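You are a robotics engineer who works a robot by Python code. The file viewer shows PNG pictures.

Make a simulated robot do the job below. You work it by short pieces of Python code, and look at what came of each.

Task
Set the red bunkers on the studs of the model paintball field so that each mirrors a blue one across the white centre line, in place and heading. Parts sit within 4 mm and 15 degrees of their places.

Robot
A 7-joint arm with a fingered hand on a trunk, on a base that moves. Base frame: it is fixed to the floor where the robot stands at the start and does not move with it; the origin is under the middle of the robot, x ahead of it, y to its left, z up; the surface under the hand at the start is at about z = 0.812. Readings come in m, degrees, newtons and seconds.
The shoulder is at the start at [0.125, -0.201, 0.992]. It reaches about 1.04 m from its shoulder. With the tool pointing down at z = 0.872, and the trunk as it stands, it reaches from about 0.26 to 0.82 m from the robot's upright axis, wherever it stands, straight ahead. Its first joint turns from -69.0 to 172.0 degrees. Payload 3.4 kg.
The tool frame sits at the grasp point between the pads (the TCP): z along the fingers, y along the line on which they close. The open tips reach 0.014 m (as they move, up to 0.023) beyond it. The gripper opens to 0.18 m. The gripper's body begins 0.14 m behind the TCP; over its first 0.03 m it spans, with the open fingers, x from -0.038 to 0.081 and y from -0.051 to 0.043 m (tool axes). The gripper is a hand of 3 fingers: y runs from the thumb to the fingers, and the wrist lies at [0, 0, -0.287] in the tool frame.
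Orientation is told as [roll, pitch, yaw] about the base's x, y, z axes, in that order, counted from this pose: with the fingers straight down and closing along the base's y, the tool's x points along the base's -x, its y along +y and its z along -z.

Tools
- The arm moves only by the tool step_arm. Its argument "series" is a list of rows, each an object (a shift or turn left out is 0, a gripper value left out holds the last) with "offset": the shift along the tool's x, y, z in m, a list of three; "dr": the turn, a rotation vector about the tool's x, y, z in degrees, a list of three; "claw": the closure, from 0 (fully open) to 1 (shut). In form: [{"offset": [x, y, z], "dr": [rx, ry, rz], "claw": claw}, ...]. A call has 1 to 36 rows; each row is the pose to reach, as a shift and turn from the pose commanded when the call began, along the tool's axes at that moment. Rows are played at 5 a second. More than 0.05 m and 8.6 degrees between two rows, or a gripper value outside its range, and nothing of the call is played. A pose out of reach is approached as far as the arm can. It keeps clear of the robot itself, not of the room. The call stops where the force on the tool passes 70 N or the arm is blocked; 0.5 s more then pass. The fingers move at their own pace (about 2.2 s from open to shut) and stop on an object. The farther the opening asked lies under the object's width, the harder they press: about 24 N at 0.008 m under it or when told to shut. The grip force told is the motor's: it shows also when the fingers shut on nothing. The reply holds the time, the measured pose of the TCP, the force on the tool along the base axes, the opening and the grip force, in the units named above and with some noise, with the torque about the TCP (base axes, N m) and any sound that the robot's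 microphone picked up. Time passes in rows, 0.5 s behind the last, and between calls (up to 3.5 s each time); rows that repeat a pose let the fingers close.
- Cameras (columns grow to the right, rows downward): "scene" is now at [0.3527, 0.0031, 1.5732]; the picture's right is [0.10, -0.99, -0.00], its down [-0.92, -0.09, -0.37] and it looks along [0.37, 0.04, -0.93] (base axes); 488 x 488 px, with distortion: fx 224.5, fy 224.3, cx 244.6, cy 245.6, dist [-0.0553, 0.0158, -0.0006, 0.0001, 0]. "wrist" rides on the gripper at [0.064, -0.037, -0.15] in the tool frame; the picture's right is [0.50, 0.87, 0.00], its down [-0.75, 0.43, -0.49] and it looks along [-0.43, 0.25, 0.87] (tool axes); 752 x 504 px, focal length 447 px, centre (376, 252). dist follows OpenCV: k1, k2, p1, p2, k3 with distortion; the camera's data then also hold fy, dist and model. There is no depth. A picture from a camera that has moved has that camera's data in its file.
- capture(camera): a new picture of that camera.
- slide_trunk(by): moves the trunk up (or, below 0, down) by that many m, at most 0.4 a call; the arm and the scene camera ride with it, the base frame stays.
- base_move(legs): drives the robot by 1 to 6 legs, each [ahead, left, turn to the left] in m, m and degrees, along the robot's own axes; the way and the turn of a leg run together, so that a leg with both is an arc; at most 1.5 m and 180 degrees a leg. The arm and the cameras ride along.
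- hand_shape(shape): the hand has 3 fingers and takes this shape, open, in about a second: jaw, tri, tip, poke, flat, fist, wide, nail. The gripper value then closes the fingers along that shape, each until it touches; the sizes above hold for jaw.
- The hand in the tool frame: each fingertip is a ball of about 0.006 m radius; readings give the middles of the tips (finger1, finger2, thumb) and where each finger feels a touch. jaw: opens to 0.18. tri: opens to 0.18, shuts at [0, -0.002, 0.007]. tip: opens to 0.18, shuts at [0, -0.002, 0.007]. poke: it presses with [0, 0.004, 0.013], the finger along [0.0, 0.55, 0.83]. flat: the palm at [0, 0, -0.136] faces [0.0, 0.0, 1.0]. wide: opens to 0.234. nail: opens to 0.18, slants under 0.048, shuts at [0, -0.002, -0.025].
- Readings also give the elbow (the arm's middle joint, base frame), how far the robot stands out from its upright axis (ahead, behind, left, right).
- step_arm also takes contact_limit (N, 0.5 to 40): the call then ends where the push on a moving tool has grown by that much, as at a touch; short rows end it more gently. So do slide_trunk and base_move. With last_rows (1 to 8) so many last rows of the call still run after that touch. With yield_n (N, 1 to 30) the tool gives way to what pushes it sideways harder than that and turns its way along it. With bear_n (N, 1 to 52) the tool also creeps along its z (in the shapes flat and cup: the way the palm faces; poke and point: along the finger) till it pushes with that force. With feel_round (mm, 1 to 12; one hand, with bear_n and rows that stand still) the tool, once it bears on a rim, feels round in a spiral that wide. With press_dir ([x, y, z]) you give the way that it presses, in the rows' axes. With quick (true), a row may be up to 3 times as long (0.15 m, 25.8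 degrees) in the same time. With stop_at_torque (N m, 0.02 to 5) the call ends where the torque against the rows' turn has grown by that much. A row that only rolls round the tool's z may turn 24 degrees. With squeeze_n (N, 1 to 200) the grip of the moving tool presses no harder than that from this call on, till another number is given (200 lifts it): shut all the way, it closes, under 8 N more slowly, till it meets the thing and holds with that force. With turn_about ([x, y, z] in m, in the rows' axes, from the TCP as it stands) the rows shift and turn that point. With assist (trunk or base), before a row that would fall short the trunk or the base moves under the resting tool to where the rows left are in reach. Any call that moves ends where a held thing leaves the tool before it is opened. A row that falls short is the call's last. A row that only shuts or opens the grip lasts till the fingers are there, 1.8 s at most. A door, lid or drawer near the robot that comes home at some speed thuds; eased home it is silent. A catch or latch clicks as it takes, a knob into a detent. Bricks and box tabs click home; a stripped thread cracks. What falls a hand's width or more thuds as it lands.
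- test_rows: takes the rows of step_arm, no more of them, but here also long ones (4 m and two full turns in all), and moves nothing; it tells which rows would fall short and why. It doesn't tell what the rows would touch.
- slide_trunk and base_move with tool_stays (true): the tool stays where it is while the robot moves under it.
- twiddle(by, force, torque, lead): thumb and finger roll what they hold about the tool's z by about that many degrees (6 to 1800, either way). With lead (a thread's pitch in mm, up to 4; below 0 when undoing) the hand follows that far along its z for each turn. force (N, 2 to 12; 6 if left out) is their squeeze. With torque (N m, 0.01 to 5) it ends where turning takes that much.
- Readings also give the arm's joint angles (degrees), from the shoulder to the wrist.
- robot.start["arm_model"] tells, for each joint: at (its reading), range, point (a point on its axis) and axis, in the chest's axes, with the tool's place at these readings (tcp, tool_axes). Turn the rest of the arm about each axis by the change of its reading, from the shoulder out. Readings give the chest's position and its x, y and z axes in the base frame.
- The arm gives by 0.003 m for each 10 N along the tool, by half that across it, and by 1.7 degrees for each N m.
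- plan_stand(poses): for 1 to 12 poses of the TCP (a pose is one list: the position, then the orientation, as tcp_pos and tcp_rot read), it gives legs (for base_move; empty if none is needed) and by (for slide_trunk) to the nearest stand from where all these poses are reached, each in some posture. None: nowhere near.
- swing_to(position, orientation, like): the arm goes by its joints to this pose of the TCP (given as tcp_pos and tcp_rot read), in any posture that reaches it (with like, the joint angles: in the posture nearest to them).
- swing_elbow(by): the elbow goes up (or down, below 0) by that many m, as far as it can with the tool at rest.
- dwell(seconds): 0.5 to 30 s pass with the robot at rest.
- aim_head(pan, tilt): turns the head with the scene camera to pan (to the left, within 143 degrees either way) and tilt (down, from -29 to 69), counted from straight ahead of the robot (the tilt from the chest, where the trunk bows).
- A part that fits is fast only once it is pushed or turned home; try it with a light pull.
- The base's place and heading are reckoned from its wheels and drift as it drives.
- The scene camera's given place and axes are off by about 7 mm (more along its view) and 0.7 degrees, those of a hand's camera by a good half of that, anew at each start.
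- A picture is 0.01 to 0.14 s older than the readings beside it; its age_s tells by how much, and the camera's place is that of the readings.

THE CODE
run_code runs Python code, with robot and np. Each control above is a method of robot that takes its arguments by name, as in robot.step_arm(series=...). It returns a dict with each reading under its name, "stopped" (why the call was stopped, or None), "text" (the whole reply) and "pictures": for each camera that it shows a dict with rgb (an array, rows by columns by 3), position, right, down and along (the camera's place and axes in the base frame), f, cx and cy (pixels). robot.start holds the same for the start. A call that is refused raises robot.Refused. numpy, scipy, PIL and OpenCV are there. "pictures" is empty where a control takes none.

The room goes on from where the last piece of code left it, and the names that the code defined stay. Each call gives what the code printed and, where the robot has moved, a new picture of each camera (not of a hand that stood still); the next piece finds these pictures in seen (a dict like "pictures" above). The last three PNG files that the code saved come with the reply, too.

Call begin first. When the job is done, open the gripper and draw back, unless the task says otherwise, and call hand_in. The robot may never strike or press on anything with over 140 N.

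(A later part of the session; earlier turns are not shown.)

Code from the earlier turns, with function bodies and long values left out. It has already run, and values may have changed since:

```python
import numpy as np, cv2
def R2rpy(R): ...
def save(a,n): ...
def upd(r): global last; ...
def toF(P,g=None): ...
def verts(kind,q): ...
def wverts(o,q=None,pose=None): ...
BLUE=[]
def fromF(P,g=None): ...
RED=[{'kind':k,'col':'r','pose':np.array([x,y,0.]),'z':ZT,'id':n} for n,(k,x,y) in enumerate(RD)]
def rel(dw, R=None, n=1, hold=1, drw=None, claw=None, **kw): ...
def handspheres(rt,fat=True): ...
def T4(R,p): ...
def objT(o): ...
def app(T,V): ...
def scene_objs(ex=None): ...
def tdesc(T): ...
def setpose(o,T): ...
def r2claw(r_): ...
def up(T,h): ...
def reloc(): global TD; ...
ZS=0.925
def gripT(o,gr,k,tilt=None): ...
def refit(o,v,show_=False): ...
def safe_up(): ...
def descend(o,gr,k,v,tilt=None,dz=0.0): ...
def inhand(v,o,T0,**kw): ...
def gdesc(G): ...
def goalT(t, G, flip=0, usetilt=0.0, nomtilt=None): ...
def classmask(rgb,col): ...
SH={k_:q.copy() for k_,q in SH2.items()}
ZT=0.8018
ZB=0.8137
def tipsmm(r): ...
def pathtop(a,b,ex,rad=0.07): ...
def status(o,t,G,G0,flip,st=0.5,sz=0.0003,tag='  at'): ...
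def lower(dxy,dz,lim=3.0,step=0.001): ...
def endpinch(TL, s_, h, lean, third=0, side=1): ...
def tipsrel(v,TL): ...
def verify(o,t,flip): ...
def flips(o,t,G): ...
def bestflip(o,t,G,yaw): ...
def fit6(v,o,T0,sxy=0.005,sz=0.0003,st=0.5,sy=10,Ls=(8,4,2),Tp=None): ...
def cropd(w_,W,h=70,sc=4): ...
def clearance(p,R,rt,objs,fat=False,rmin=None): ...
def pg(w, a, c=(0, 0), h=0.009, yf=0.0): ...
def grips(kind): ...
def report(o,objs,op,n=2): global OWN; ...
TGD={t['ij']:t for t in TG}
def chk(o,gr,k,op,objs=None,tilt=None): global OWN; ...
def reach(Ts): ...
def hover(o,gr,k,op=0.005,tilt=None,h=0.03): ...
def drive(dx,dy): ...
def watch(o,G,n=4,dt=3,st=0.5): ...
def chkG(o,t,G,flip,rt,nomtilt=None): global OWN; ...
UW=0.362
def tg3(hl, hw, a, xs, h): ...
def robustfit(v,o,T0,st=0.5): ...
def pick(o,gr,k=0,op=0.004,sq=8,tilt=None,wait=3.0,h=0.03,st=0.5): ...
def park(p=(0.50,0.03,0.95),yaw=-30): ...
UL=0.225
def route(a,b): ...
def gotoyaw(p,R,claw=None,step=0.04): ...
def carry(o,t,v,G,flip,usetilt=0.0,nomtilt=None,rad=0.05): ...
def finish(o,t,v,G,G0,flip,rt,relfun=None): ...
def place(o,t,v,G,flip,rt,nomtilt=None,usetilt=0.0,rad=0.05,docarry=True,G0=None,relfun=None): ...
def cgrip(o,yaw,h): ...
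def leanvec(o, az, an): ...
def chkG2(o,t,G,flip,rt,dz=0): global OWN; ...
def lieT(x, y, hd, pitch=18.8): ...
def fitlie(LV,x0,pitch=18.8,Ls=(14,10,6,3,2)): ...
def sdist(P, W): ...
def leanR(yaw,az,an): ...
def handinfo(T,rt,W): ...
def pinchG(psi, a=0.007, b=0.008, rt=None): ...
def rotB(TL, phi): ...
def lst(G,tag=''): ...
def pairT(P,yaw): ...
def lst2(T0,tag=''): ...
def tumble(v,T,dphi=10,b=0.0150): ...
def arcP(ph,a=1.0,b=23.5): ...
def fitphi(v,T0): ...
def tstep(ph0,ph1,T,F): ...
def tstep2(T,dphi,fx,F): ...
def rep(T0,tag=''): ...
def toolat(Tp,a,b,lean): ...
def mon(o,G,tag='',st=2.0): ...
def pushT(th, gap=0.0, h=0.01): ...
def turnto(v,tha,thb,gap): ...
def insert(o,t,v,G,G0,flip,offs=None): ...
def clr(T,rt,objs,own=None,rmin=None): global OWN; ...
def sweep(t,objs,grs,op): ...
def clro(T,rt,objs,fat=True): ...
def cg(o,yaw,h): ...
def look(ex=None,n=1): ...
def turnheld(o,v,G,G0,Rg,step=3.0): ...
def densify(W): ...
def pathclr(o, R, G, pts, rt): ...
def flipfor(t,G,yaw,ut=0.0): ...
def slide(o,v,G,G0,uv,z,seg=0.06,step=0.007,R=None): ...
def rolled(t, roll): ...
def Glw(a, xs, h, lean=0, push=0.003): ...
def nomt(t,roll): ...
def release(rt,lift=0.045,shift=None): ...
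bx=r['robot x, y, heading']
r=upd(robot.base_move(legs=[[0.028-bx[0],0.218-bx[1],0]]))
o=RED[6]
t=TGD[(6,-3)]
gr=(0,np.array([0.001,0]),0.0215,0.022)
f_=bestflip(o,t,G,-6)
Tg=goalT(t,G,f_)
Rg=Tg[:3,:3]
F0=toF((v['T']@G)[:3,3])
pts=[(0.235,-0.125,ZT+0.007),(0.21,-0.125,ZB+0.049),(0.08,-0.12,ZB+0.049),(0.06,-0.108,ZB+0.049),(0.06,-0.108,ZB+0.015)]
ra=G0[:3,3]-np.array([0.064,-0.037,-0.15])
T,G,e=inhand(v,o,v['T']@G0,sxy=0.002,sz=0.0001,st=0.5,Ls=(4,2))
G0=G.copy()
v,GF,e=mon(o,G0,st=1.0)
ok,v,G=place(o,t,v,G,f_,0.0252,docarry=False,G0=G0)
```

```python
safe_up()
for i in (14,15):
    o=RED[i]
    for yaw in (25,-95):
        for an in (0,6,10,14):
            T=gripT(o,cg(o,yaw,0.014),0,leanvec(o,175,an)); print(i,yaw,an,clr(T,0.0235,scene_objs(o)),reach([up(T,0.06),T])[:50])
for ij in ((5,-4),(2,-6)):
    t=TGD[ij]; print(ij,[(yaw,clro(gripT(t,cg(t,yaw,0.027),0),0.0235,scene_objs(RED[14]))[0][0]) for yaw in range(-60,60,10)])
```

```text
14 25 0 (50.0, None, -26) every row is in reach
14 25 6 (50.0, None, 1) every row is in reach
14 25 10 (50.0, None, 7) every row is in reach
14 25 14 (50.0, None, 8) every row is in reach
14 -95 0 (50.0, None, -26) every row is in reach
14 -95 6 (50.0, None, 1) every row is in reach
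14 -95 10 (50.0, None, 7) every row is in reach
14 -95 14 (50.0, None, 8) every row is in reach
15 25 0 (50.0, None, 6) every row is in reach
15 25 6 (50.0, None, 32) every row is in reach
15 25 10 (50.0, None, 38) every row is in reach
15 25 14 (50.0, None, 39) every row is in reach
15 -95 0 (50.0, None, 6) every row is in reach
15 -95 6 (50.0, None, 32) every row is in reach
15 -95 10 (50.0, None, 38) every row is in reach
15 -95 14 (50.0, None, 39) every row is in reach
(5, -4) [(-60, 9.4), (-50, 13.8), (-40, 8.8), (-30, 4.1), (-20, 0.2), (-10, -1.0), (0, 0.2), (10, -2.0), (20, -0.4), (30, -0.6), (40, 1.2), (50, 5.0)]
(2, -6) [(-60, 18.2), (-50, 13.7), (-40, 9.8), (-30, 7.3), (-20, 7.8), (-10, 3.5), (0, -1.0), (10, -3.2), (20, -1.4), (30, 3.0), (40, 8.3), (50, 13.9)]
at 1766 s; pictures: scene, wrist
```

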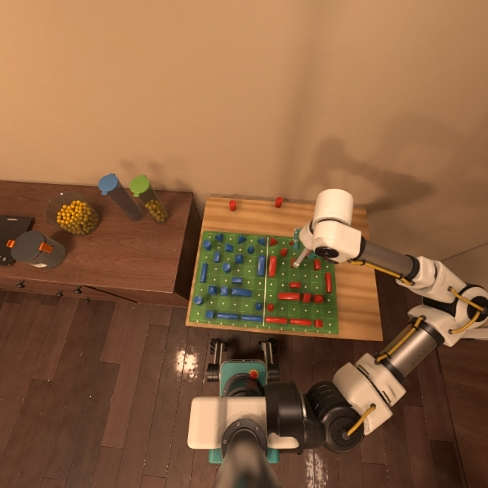

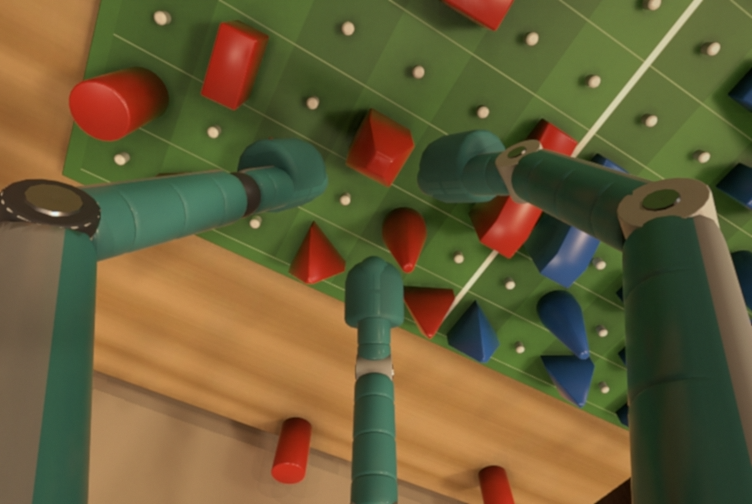

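```python
import inspect
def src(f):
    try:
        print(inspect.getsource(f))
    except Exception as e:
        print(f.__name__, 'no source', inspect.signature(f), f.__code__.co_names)
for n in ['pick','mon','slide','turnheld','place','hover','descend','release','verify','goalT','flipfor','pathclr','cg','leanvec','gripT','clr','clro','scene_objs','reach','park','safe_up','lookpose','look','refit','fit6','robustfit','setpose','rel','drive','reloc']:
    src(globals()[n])
print(RED[14]);print(RED[15]);print(TGD[(5,-4)]);print(TGD[(2,-6)]); print(SH['can'] if 'can' in SH else SH.keys())
```

```text
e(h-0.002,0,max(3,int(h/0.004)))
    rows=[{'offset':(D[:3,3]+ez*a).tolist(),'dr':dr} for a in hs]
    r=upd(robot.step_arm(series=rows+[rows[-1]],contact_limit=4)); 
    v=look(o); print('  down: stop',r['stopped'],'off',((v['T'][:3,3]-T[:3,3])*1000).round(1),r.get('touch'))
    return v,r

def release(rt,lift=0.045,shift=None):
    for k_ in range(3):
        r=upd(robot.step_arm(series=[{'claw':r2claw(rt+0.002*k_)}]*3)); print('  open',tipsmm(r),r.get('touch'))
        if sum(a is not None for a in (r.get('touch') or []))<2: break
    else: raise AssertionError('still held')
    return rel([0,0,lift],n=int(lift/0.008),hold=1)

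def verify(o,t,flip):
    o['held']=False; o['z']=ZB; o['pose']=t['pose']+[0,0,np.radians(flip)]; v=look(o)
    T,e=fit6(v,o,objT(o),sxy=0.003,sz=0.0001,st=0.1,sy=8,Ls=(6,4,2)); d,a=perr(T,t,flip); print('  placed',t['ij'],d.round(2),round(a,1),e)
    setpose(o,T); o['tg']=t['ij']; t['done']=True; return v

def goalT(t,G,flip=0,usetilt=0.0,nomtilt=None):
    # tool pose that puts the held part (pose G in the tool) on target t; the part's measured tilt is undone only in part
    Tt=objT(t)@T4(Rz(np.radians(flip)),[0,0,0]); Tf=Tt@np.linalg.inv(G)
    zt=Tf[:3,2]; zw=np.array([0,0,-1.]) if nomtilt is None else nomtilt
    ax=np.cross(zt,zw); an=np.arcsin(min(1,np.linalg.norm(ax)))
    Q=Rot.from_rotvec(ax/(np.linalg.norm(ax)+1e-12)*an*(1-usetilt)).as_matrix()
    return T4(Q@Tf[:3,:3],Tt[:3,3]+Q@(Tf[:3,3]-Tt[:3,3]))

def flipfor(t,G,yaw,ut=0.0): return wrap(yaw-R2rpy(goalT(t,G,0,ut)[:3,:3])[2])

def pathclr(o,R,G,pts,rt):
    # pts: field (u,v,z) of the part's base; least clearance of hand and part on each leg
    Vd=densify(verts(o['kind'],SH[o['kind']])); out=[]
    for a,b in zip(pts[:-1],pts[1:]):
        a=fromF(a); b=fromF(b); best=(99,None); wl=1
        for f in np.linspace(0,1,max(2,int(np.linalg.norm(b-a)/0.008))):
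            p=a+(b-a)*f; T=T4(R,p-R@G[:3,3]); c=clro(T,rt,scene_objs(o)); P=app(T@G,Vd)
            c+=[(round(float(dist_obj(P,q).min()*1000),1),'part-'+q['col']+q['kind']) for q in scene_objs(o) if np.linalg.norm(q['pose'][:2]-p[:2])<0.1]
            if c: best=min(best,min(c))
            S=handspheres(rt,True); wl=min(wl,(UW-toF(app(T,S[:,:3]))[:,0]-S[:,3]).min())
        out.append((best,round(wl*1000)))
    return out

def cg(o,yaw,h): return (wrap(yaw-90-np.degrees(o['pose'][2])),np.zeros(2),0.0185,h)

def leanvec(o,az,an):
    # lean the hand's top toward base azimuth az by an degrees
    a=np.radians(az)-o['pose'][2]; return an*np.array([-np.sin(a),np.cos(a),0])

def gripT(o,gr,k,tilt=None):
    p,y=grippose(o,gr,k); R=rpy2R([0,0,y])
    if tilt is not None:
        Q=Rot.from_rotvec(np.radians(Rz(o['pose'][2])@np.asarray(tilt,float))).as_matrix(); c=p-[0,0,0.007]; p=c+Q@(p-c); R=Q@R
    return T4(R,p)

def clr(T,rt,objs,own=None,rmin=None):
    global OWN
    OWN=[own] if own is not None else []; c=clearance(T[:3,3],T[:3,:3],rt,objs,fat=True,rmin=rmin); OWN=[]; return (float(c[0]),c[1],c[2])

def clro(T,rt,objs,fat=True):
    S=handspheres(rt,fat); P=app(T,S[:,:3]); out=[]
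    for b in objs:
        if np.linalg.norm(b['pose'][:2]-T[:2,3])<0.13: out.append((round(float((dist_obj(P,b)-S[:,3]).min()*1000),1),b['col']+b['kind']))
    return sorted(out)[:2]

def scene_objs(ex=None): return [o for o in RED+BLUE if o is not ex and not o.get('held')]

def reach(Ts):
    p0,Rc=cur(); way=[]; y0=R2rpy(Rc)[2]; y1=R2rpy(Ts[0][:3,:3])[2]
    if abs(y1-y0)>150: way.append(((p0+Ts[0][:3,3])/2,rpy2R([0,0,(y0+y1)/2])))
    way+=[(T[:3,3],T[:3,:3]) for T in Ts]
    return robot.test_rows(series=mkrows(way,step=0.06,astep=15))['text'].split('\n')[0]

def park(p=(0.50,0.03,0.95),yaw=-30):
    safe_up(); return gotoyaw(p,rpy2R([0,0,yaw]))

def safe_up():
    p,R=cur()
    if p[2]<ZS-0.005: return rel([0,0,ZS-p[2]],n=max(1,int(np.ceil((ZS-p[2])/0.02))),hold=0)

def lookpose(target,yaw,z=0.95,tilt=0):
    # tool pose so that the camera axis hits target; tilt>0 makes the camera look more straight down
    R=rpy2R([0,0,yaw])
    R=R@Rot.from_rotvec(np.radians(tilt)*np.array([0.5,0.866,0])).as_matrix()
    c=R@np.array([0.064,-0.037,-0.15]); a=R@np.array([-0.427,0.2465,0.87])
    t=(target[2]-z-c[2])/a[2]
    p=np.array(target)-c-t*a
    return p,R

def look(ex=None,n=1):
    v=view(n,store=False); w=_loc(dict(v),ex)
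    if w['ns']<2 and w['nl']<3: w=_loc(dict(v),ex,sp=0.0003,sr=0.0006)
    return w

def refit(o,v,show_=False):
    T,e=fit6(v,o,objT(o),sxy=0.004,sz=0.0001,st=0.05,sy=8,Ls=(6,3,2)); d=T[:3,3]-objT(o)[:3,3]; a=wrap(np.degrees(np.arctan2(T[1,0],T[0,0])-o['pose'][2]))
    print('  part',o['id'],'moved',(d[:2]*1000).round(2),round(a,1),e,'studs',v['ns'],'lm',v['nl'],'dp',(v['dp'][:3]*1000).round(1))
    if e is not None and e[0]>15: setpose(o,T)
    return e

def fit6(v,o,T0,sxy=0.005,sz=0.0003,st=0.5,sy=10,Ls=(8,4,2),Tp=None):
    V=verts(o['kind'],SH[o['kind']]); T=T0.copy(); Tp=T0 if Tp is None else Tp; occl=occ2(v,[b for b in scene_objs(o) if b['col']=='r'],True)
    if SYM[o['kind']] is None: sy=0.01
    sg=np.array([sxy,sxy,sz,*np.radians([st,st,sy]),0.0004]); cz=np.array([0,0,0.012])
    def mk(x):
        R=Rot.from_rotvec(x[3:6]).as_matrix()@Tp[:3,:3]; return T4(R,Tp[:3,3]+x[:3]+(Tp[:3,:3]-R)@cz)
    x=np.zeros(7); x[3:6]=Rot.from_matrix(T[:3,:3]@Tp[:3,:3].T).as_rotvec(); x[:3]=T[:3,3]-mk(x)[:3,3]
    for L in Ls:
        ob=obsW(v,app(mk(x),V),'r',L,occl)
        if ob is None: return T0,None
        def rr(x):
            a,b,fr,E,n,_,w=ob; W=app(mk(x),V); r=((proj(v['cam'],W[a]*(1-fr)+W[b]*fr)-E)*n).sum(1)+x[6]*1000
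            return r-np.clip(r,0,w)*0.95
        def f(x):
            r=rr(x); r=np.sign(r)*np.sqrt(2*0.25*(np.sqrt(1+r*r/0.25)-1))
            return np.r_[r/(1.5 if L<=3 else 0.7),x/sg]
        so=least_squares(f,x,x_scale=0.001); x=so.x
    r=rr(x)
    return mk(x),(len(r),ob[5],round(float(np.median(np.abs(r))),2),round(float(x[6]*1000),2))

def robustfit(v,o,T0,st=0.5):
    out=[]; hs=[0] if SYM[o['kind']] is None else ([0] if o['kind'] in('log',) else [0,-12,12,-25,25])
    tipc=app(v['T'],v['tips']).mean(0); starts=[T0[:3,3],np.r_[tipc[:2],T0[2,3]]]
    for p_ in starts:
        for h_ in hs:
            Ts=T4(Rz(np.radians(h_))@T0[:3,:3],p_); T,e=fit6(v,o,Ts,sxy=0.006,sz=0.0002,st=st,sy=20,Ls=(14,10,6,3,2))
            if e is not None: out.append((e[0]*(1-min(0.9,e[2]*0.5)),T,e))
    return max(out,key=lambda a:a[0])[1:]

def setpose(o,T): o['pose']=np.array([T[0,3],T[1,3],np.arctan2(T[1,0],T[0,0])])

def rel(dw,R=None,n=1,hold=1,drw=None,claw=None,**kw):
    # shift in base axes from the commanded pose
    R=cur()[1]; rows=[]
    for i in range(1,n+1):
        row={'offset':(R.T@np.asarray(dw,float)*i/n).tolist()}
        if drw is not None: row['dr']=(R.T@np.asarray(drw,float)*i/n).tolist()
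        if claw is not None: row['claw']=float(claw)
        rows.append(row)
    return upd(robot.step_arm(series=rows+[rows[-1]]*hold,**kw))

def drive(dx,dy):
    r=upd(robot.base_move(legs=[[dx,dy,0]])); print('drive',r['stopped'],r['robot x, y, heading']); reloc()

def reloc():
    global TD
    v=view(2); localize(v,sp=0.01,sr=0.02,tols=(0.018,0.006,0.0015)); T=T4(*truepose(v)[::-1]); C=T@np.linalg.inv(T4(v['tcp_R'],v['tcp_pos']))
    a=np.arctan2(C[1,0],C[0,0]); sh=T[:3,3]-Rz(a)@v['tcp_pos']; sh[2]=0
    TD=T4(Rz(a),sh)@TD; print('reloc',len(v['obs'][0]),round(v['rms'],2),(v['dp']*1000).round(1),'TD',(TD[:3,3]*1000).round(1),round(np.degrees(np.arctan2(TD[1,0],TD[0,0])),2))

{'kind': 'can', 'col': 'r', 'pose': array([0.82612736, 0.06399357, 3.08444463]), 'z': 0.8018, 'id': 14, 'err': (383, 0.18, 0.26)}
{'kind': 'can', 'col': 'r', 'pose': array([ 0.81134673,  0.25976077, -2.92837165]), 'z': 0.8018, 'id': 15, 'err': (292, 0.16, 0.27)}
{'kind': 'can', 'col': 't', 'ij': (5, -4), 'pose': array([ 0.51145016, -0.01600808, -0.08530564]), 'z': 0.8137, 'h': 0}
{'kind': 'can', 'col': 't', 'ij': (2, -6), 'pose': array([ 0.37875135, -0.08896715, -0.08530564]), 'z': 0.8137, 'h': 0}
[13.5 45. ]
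at 1766 s; pictures: none, as the robot has not moved
```

```python
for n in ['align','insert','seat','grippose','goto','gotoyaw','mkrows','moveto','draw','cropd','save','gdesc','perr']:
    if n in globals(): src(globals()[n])
for o in RED: print(o['id'],o['kind'],(toF(np.r_[o['pose'][:2],0])[:2]*1000).round(1),o.get('tg'))
for o in BLUE: print(o['kind'],(toF(np.r_[o['pose'][:2],0])[:2]*1000).round(1))
```

```text
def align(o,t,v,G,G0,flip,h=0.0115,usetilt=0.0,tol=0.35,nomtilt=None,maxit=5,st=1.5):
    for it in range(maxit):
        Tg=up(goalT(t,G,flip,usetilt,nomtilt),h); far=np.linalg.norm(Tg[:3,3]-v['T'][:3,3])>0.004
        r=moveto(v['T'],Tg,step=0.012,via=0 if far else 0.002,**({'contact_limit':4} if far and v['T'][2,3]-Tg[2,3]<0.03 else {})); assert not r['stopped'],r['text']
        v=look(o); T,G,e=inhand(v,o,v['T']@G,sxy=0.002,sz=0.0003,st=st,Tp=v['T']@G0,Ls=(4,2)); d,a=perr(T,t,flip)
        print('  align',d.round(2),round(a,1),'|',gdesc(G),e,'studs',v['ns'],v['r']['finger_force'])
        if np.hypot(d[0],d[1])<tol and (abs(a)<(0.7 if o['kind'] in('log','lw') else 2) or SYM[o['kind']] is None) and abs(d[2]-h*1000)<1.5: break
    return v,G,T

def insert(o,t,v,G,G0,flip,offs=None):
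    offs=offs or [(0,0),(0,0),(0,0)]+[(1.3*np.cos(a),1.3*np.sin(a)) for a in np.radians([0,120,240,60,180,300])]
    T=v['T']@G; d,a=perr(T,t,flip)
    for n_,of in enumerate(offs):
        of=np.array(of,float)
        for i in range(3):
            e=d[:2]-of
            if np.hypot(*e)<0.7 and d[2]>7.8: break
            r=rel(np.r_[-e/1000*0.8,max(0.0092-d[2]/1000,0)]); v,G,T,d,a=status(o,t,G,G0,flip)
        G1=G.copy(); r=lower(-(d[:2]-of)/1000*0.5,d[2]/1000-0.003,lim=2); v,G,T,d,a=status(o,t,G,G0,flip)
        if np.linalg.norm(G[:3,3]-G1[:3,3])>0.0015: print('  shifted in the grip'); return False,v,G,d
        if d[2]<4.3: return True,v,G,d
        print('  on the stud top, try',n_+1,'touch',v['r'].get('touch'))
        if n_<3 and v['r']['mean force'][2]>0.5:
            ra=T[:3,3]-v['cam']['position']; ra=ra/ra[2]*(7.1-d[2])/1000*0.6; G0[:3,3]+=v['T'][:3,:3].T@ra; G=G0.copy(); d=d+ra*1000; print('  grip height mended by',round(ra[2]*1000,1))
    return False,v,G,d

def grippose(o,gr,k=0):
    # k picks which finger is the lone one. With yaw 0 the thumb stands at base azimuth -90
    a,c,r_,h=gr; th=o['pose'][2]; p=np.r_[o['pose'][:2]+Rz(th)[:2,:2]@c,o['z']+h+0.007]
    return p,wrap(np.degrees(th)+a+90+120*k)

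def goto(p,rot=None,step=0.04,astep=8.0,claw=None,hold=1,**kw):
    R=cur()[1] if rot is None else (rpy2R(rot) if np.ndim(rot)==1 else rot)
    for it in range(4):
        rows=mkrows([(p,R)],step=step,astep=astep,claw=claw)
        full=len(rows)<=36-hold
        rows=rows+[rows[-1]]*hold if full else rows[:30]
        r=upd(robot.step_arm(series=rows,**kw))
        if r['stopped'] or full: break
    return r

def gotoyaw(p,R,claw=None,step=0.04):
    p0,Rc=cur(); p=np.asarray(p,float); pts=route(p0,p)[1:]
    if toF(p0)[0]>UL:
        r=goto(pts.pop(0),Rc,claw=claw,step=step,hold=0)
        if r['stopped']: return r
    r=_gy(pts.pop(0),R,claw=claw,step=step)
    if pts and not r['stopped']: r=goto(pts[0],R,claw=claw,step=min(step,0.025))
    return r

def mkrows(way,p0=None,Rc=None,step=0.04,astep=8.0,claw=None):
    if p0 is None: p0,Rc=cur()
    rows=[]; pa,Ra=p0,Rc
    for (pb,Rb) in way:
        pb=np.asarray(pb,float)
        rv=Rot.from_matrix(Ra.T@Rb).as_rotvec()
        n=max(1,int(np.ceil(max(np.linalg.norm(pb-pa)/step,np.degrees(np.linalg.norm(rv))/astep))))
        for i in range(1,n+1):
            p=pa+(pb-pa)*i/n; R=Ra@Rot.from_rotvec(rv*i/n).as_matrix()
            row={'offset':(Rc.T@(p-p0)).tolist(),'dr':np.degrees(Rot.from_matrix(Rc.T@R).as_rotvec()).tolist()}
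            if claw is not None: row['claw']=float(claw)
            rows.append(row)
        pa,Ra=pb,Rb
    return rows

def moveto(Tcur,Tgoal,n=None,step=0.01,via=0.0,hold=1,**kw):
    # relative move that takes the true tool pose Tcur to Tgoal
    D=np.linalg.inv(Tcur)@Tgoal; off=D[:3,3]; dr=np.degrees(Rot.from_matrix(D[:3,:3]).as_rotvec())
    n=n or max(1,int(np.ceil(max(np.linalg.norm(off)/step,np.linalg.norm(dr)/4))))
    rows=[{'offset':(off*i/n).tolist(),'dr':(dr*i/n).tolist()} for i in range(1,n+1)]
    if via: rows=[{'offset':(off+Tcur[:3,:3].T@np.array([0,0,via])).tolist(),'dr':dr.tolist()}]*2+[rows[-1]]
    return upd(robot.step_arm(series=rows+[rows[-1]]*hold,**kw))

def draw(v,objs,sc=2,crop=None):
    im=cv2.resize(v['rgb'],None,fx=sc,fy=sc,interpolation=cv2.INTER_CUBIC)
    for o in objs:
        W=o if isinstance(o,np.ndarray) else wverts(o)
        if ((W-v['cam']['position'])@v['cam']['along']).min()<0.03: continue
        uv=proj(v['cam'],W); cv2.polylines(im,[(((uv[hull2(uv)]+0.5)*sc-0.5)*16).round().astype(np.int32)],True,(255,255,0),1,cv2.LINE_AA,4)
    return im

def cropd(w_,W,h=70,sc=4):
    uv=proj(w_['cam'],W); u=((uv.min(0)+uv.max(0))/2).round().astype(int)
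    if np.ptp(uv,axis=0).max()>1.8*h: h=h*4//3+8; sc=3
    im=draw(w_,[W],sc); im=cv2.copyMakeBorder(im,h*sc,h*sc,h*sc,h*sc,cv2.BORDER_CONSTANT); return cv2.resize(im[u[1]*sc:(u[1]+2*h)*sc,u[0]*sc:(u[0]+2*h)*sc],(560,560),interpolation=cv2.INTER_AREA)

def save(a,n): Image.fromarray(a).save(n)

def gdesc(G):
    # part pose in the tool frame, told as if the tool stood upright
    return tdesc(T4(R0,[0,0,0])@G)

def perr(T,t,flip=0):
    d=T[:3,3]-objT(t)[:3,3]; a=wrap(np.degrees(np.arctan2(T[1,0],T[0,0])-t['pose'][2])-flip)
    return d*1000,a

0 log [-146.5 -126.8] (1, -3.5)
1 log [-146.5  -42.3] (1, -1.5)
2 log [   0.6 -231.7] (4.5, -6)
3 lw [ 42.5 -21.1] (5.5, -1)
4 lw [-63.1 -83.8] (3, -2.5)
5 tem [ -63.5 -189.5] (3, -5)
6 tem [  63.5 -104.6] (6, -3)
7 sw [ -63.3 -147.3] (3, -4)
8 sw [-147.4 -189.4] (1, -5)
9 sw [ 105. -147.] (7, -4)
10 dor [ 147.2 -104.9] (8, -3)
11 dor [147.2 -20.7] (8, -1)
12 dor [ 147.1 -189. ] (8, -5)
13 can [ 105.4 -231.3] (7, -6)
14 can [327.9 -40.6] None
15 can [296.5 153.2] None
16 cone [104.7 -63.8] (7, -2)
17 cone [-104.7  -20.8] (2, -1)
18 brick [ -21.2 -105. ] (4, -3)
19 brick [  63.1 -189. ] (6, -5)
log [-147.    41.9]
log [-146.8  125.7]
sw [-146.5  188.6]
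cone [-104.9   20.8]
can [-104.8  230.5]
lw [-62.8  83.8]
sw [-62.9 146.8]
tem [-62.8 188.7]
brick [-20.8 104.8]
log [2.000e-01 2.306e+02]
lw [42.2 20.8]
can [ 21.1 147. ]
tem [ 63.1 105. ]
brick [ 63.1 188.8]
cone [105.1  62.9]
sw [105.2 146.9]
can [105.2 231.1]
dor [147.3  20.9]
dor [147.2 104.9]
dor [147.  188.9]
at 1766 s; pictures: none, as the robot has not moved
```

```python
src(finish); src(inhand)
o=RED[14]; t=TGD[(5,-4)]
for yaw in (25,-95):
  for h in (0.022,0.026):
    for an in (0,6,9,12,15):
        gr=cg(o,yaw,h); T=gripT(o,gr,0,leanvec(o,175,an)); out=[]
        for rt in (0.0225,0.0185):
            S=handspheres(rt,True); out.append(round(float((UW-toF(app(T,S[:,:3]))[:,0]-S[:,3]).min()*1000),1))
        sh=np.array([0.029+0.125,0.221-0.2]); 
        print(yaw,h,an,'wall',out,clr(T,0.0225,scene_objs(o),own=o),reach([up(T,0.08),T])[:60])
```

```text
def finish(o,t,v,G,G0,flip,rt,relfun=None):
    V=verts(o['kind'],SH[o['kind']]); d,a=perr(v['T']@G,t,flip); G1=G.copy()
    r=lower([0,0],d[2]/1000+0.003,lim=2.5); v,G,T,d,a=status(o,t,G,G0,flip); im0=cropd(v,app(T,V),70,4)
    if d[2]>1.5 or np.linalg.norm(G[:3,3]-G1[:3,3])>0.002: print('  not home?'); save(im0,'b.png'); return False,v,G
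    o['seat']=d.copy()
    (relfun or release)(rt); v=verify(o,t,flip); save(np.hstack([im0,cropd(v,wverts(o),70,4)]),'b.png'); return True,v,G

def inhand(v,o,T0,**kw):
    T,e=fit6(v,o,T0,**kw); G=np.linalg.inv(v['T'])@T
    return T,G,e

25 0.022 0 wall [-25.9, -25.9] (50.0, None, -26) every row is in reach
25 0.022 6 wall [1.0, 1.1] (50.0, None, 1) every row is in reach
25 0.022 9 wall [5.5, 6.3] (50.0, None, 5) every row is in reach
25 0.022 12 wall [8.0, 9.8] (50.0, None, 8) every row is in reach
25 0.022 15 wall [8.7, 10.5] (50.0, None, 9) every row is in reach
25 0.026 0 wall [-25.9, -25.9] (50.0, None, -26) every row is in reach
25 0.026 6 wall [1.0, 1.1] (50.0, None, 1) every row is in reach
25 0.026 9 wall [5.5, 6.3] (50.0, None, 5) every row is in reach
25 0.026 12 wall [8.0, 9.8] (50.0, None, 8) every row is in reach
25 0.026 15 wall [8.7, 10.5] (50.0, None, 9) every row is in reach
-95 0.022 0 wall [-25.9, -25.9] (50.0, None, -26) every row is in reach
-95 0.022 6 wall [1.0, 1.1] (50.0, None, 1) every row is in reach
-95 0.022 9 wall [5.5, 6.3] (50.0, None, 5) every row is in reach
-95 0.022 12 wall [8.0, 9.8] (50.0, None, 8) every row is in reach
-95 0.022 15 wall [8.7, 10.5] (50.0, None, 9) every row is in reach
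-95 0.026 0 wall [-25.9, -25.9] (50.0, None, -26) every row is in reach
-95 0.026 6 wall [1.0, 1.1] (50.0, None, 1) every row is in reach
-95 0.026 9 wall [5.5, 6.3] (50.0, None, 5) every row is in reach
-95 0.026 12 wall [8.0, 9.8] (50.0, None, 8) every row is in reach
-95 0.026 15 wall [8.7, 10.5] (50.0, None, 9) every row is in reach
at 1766 s; pictures: scene, wrist
```

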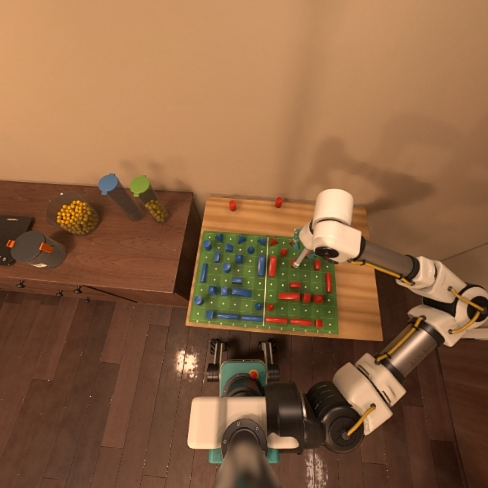

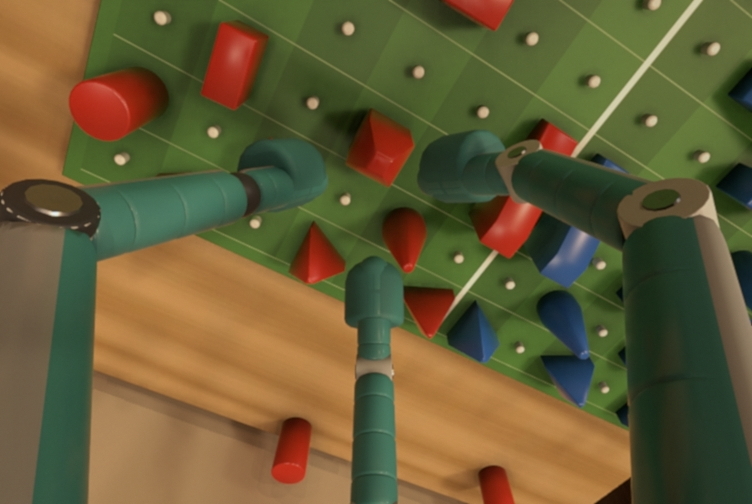

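```python
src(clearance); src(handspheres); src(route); print(UL,ZS)
for h in (0.012,0.016,0.020,0.026):
    for an in (10,12):
        gr=cg(o,25,h); T=gripT(o,gr,0,leanvec(o,175,an))
        print(h,an,[ (rt,clr(T,rt,[o],own=o)[0],clro(T,rt,[o],fat=False),clro(T,rt,[o])) for rt in (0.0225,0.0205)])
```

```text
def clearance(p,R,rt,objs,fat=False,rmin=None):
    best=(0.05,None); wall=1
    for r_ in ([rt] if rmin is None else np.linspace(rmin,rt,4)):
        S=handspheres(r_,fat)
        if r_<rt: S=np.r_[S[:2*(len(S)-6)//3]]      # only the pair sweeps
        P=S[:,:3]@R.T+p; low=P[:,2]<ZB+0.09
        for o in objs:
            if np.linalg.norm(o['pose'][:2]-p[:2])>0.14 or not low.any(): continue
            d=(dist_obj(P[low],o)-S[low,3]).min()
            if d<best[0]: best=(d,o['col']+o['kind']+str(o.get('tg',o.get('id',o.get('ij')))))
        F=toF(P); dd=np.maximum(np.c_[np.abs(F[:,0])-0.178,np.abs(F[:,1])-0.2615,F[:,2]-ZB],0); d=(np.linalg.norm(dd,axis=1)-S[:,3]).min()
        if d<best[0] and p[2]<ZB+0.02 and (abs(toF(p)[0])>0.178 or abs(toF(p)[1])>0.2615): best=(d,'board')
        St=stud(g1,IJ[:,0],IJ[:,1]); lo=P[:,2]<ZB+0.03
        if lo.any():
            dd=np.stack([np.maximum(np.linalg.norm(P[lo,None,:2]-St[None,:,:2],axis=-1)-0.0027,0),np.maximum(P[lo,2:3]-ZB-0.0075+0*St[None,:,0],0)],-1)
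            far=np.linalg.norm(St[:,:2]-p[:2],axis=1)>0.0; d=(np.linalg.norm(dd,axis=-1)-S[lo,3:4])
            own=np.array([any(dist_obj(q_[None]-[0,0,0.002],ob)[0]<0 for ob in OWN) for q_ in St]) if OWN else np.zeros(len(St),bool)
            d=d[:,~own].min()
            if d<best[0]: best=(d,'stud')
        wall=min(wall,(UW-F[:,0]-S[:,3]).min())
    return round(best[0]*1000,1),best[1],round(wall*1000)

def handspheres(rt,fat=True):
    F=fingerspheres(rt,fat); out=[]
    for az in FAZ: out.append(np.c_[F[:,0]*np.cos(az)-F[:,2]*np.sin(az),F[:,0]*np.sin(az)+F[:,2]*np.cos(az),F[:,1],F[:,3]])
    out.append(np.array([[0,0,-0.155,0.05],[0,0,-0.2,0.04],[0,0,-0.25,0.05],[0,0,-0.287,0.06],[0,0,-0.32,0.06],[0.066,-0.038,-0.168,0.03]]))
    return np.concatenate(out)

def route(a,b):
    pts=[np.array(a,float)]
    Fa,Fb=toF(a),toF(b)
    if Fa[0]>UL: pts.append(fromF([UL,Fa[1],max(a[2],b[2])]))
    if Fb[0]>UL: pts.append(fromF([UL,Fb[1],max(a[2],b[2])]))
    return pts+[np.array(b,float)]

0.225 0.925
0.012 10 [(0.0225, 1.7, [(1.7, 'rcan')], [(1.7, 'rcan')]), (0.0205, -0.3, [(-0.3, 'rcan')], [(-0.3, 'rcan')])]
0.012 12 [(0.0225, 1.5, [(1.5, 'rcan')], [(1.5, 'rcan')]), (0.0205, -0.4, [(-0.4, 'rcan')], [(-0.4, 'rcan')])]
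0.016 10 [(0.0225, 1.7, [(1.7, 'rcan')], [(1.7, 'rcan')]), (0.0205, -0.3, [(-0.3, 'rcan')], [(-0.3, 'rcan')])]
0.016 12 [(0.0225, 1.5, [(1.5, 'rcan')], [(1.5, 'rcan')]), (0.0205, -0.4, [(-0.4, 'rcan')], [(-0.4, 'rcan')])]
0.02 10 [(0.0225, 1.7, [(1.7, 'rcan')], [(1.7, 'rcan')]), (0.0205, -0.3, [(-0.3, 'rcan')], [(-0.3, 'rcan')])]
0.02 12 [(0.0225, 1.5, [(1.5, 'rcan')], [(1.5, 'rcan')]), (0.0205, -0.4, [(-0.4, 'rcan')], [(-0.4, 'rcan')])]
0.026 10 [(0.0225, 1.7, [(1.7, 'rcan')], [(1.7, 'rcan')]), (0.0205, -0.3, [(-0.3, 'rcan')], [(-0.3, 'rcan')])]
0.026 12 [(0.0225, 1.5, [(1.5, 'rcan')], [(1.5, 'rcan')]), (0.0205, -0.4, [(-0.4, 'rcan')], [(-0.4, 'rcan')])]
at 1766 s; pictures: none, as the robot has not moved
```

```python
o=RED[14]; gr=cg(o,25,0.013); tl=leanvec(o,175,12)
v=hover(o,gr,0,op=0.0052,tilt=tl,h=0.045)
print(R2rpy(v['T'][:3,:3]).round(1), v['r'].get('joint angles'), v['r'].get('elbow'))
save(cropd(v,wverts(o),90,4),'a.png')
```

```text
part 14 moved [1.34 1.76] 0.0 (54, 117, 0.09, 0.18) studs 0 lm 1 dp [-1.  -0.2 -0.6]
  part 14 moved [-0.17 -0.24] -0.0 (76, 141, 0.09, 0.43) studs 0 lm 1 dp [ 0.2 -0.4 -0.5]
  off [ 0.1  1.3 45.1] tips r [23.6 24.1 24.3]
[ -6.2 -10.3  25.6] [113.3, 30.1, -86.4, 83.4, 85.0, -91.9, -62.1] [0.4732, -0.1492, 1.0901]
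at 1772 s; pictures: scene, wrist, a.png
```

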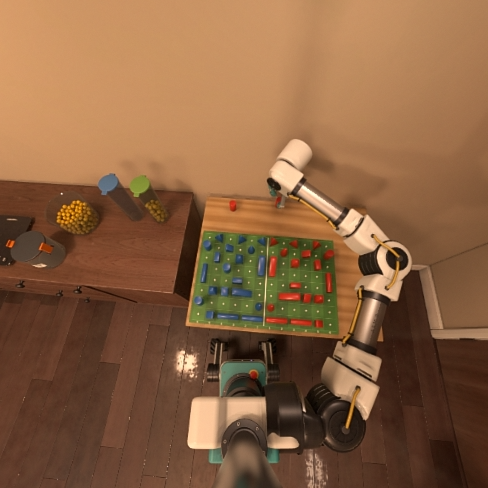

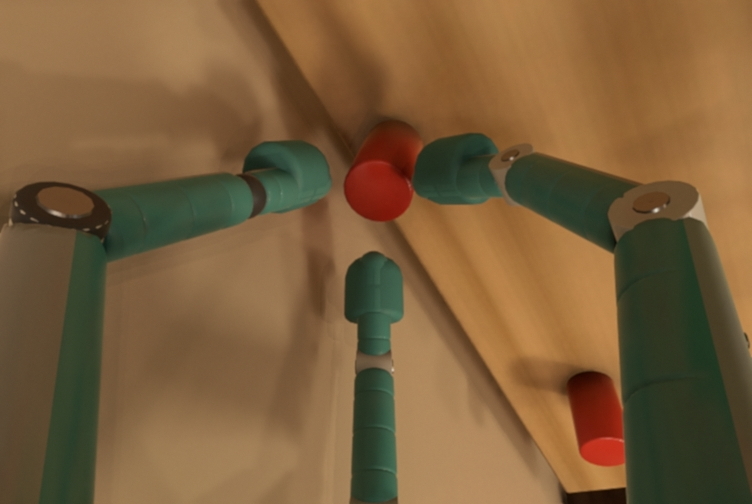

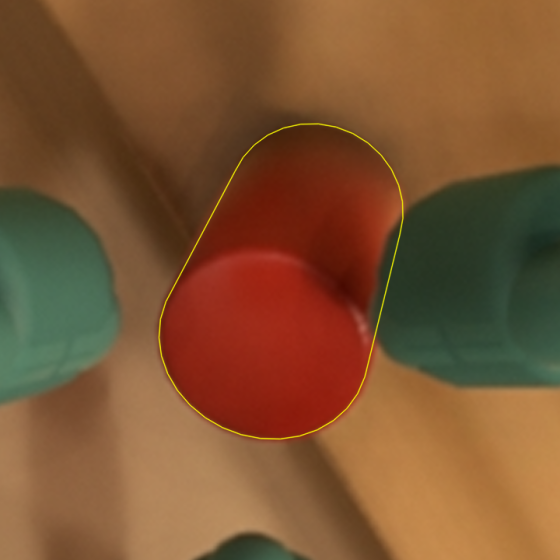

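```python
v,r=descend(o,gr,0,v,tl); refit(o,v); print(r['text']); print((toF(np.r_[o['pose'][:2],0])*1000).round(1))
save(cropd(v,wverts(o),90,4),'a.png')
```

```text
down: stop None off [ 0.4  0.8 -0.8] None
  part 14 moved [-0.31  0.79] 0.0 (114, 183, 0.21, 0.36) studs 0 lm 1 dp [-0.2 -0.1 -1.8]
time: 1774.4
tcp_pos: [0.8256, 0.0622, 0.8227]
tcp_rot: [-5.5, -10.6, 25.2]
force: [-0.2, 0.9, -0.4]
moment: [-0.01, 0.02, 0.03]
finger_gap: 0.0341
finger_force: 0.0
shape: tip
fingertips: [[0.0202, 0.0122, 0.0071], [-0.0214, 0.011, 0.007], [0.0003, -0.0243, 0.0079]]
joint angles: [109.9, 31.4, -88.1, 85.0, 83.0, -87.8, -61.3]
elbow: [0.472, -0.1587, 1.0664]
joints allow a turn about the tool's z of: [230.0, -110.0]
trunk travel left (down, up): [-0.151, 0.392]
robot x, y, heading: [0.0277, 0.2158, -0.3]
stands out: [0.83, 0.286, 0.268, 0.451]
chest position: [0.1163, 0.2154, 1.0458]
chest axes: [[0.9616, -0.0041, -0.2745], [0.0053, 1.0, 0.0036], [0.2745, -0.0049, 0.9616]]
head pan, tilt: [-0.1, 68.0]
[328.5 -38.2   0. ]
at 1775 s; pictures: scene, wrist, a.png
```

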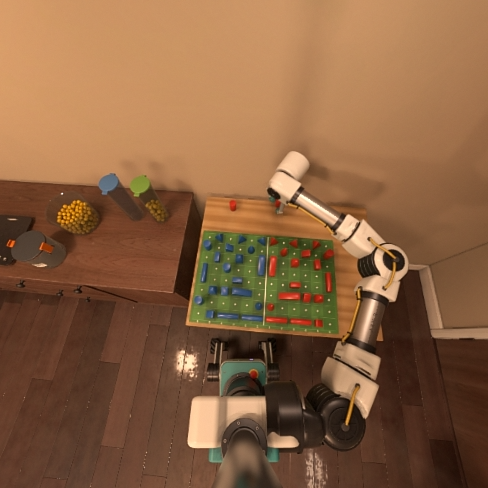

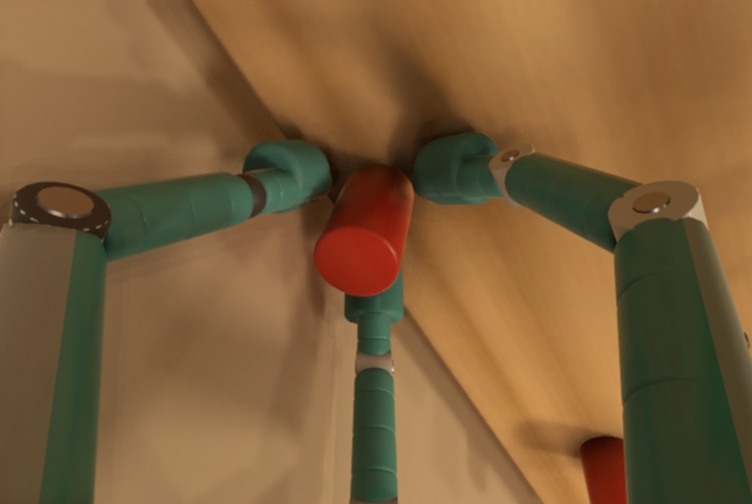

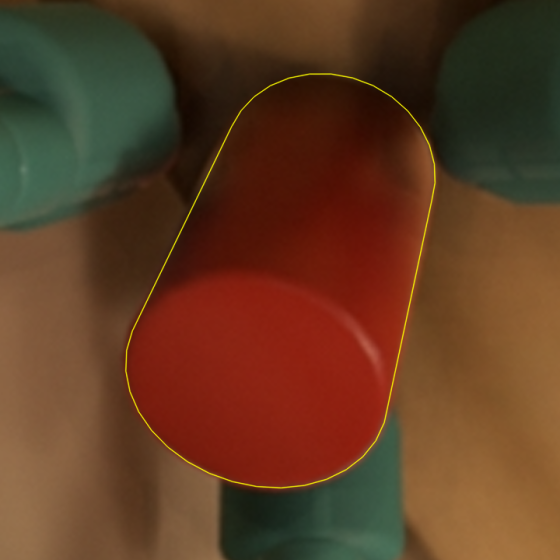

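```python
r=upd(robot.step_arm(series=[{'claw':r2claw(0.0205)}]*3,squeeze_n=4)); print(tipsmm(r),r.get('touch'),r['finger_force'])
eu=fromF([1,0,0])-fromF([0,0,0]); ev=fromF([0,1,0])-fromF([0,0,0])
r=rel(-eu*0.02,n=10); print(r['stopped'],tipsmm(r),r.get('touch'),r['force'])
o['pose'][:2]+=-eu[:2]*0.019
v=look(o); T,e=fit6(v,o,objT(o),sxy=0.005,sz=0.0003,st=4,Ls=(10,6,3,2)); print(tdesc(T),e,(toF(T[:3,3])*1000).round(1))
save(cropd(v,app(T,verts('can',SH['can'])),90,4),'a.png')
```

```text
[[17.5, 9.8, 7.2], [-16.5, 10.0, 6.9], [0.0, -19.6, 7.4]] [[0.0118, 0.0075, 0.0082], [-0.0122, 0.0065, 0.0074], [0.0004, -0.014, 0.0058]] 0.8
None [[17.5, 9.8, 7.2], [-16.5, 10.0, 6.9], [-0.3, -18.9, 7.3]] [None, None, [-0.0001, -0.0141, 0.0065]] [-1.1, -1.0, 0.4]
[805.7  67.  801.9] tilt 0.5 hd 176.7 (119, 184, 0.21, 0.4) [307.2 -39.4 801.9]
at 1780 s; pictures: scene, wrist, a.png
```

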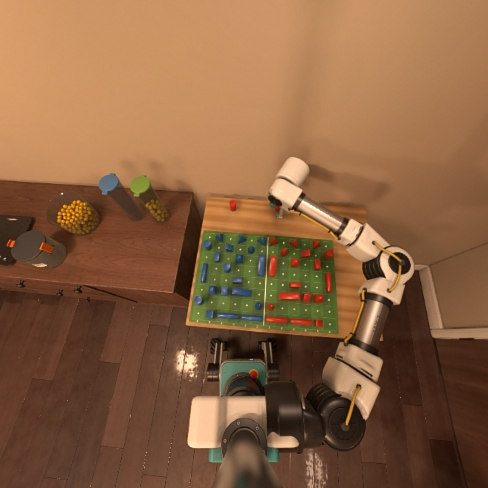

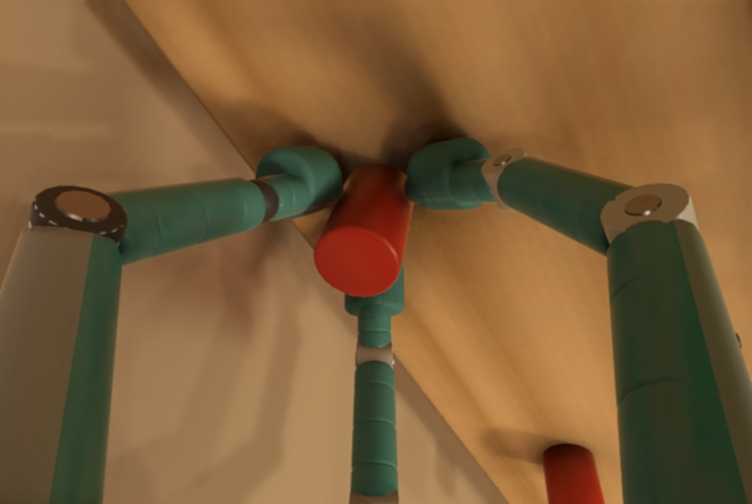

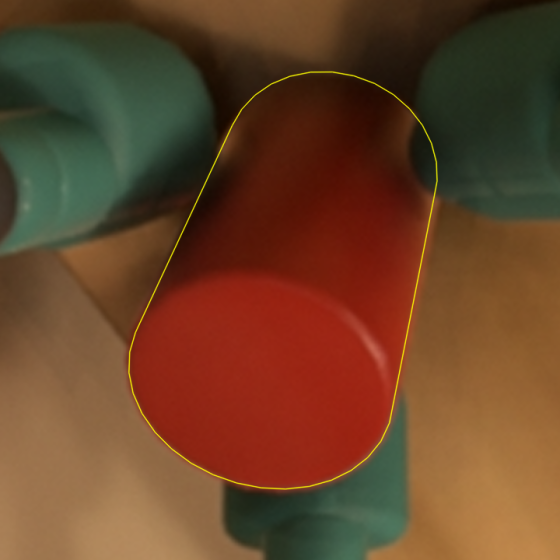

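```python
setpose(o,T)
r=rel(-eu*0.055,n=22); print(r['stopped'],tipsmm(r),r.get('touch'),r['force'])
o['pose'][:2]+=-eu[:2]*0.055
v=look(o); T,e=fit6(v,o,objT(o),sxy=0.005,sz=0.0003,st=4,Ls=(10,6,3,2)); print(tdesc(T),e,(toF(T[:3,3])*1000).round(1)); setpose(o,T)
r=upd(robot.step_arm(series=[{'claw':r2claw(0.025)}]*3)); print(tipsmm(r),r.get('touch'))
v=look(o); refit(o,v); print('off',((v['T'][:3,3]-gripT(o,gr,0,tl)[:3,3])*1000).round(1))
save(cropd(v,wverts(o),90,4),'a.png')
```

```text
None [[17.5, 9.8, 7.2], [-16.5, 10.0, 6.9], [-0.3, -18.9, 7.3]] [None, [-0.0124, 0.0068, 0.007], [0.0004, -0.0132, 0.0068]] [0.0, 0.4, 0.2]
[752.1  72.  801.9] tilt 1.7 hd 176.7 (123, 183, 0.17, 0.35) [253.4 -38.9 801.9]
[[21.9, 12.5, 7.3], [-22.2, 11.6, 7.5], [-0.3, -25.0, 6.8]] None
  part 14 moved [0.5  0.67] 0.0 (124, 182, 0.25, 0.68) studs 0 lm 1 dp [ 0.7  0.1 -0. ]
off [ 0.5 -0.1 -0.2]
at 1787 s; pictures: scene, wrist, a.png
```

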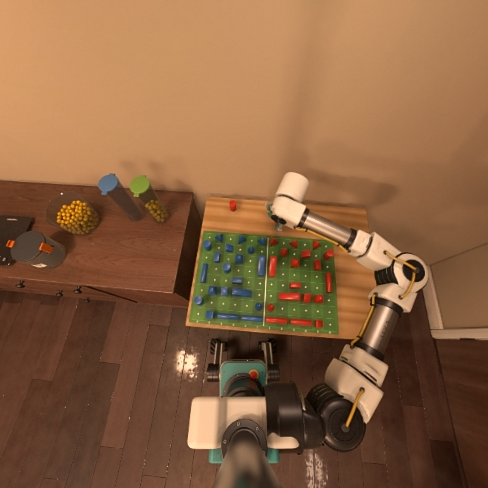

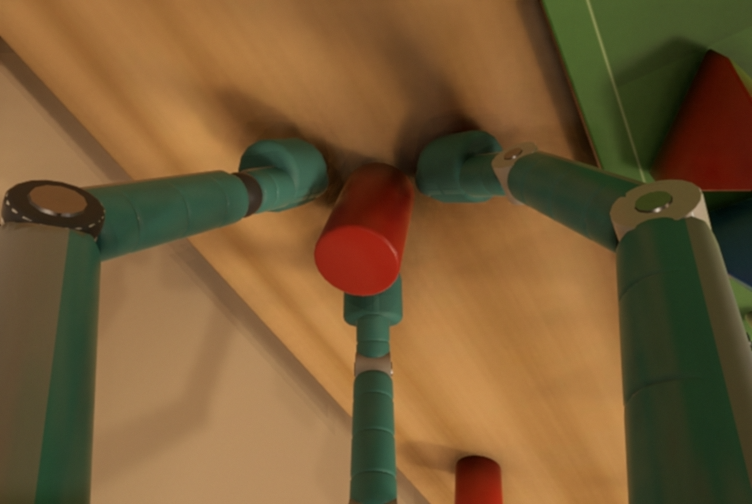

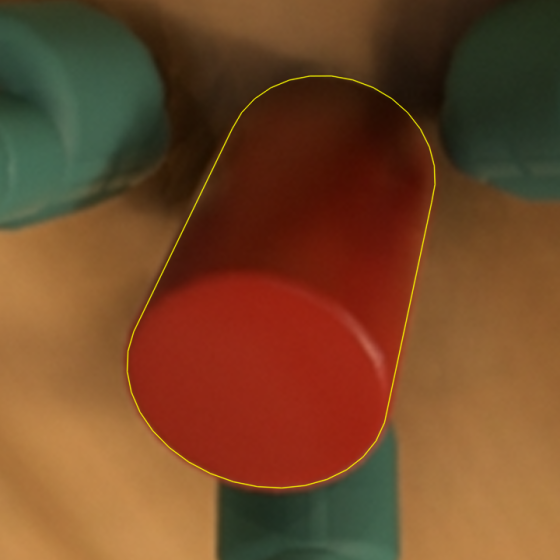

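```python
r=rel([0,0,0.06],n=7); r=safe_up()
v=look(o); refit(o,v); print((toF(np.r_[o['pose'][:2],0])*1000).round(1))
t=TGD[(5,-4)]
for yaw in (-60,-55,-50,-45,-40):
    gr=cg(o,yaw,0.027); T=gripT(o,gr,0); Tt=T4(T[:3,:3],np.r_[t['pose'][:2],ZB+0.027+0.007])
    print(yaw,clr(T,0.0235,scene_objs(o),own=o),clr(Tt,0.0245,scene_objs(o),own=t),clro(Tt,0.0245,scene_objs(o)),reach([up(T,0.06),T,up(T,0.05),up(Tt,0.04),Tt]))
print(np.linalg.norm(t['pose'][:2]-[0.029+0.125,0.221-0.2]))
```

```text
part 14 moved [-0.6  -0.38] 0.0 (69, 109, 0.07, 0.15) studs 0 lm 3 dp [-0.2 -1.  -1.8]
[253.3 -38.6   0. ]
-60 (50.0, None, 40) (9.0, 'rbrick(6, -5)', 272) [(9.0, 'rbrick'), (19.1, 'rbrick')] every row is in reach
-55 (50.0, None, 38) (11.3, 'stud', 269) [(11.4, 'rbrick'), (16.3, 'rbrick')] every row is in reach
-50 (50.0, None, 36) (12.1, 'stud', 268) [(13.6, 'rbrick'), (13.9, 'rbrick')] every row is in reach
-45 (50.0, None, 35) (11.0, 'rbrick(4, -3)', 266) [(11.0, 'rbrick'), (16.5, 'rbrick')] every row is in reach
-40 (50.0, None, 34) (8.5, 'rbrick(4, -3)', 266) [(8.5, 'rbrick'), (19.3, 'rbrick')] every row is in reach
0.3593608427183032
at 1791 s; pictures: scene, wrist
```

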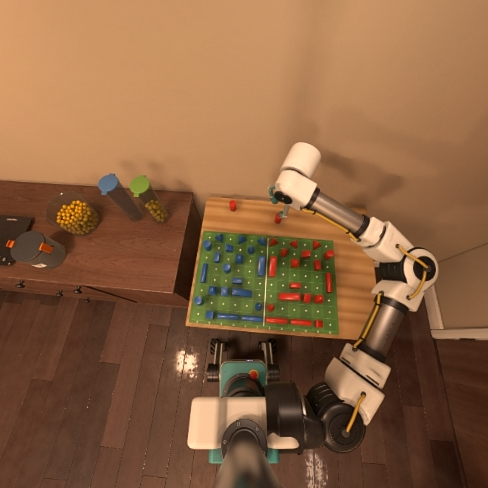

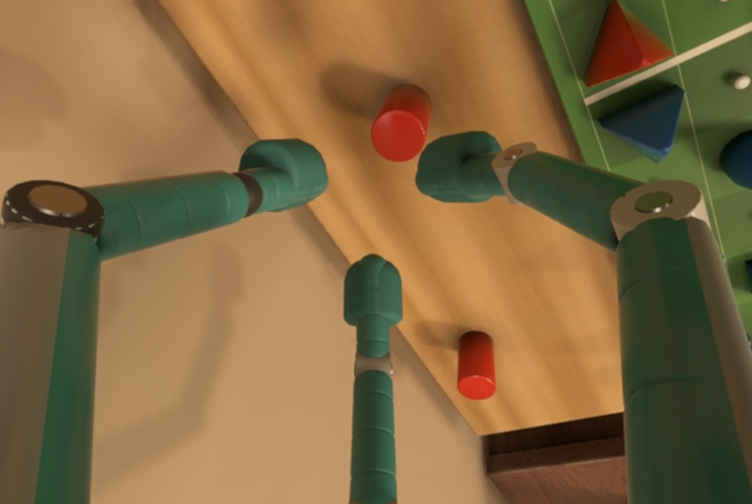

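```python
o=RED[15]; gr=cg(o,25,0.013); tl=leanvec(o,180,12)
T=gripT(o,gr,0,tl); print(clr(T,0.024,scene_objs(o),own=o), clro(T,0.0237,[o]))
for uv in [(0.25,0.06),(0.25,0.08)]:
    Te=T.copy(); Te[:2,3]+=fromF([uv[0],uv[1],0])[:2]-o['pose'][:2]; print(uv,clr(Te,0.025,scene_objs(o),own=o),clro(Te,0.025,scene_objs(o)))
v=hover(o,gr,0,op=0.0052,tilt=tl,h=0.045)
print(R2rpy(v['T'][:3,:3]).round(1), v['r'].get('joint angles'), v['r'].get('elbow'))
save(cropd(v,wverts(o),90,4),'a.png')
```

```text
(50.0, None, 39) [(2.8, 'rcan')]
(0.25, 0.06) (24.2, 'board', 85) [(39.1, 'rcan'), (39.5, 'bdor')]
(0.25, 0.08) (24.2, 'board', 85) [(33.2, 'bdor'), (52.8, 'bdor')]
  part 15 moved [-0.26  1.61] -0.0 (71, 118, 0.06, 0.28) studs 0 lm 0 dp [0. 0. 0.]
  part 15 moved [-0.73 -2.96] 0.0 (76, 143, 0.12, 0.42) studs 0 lm 0 dp [0. 0. 0.]
  off [ 1.7  1.3 44.6] tips r [24.6 23.7 23. ]
[ -5.2 -10.9  25.4] [113.6, 9.7, -87.2, 74.4, 85.4, -91.1, -50.3] [0.5081, -0.0151, 1.0962]
at 1796 s; pictures: scene, wrist, a.png
```

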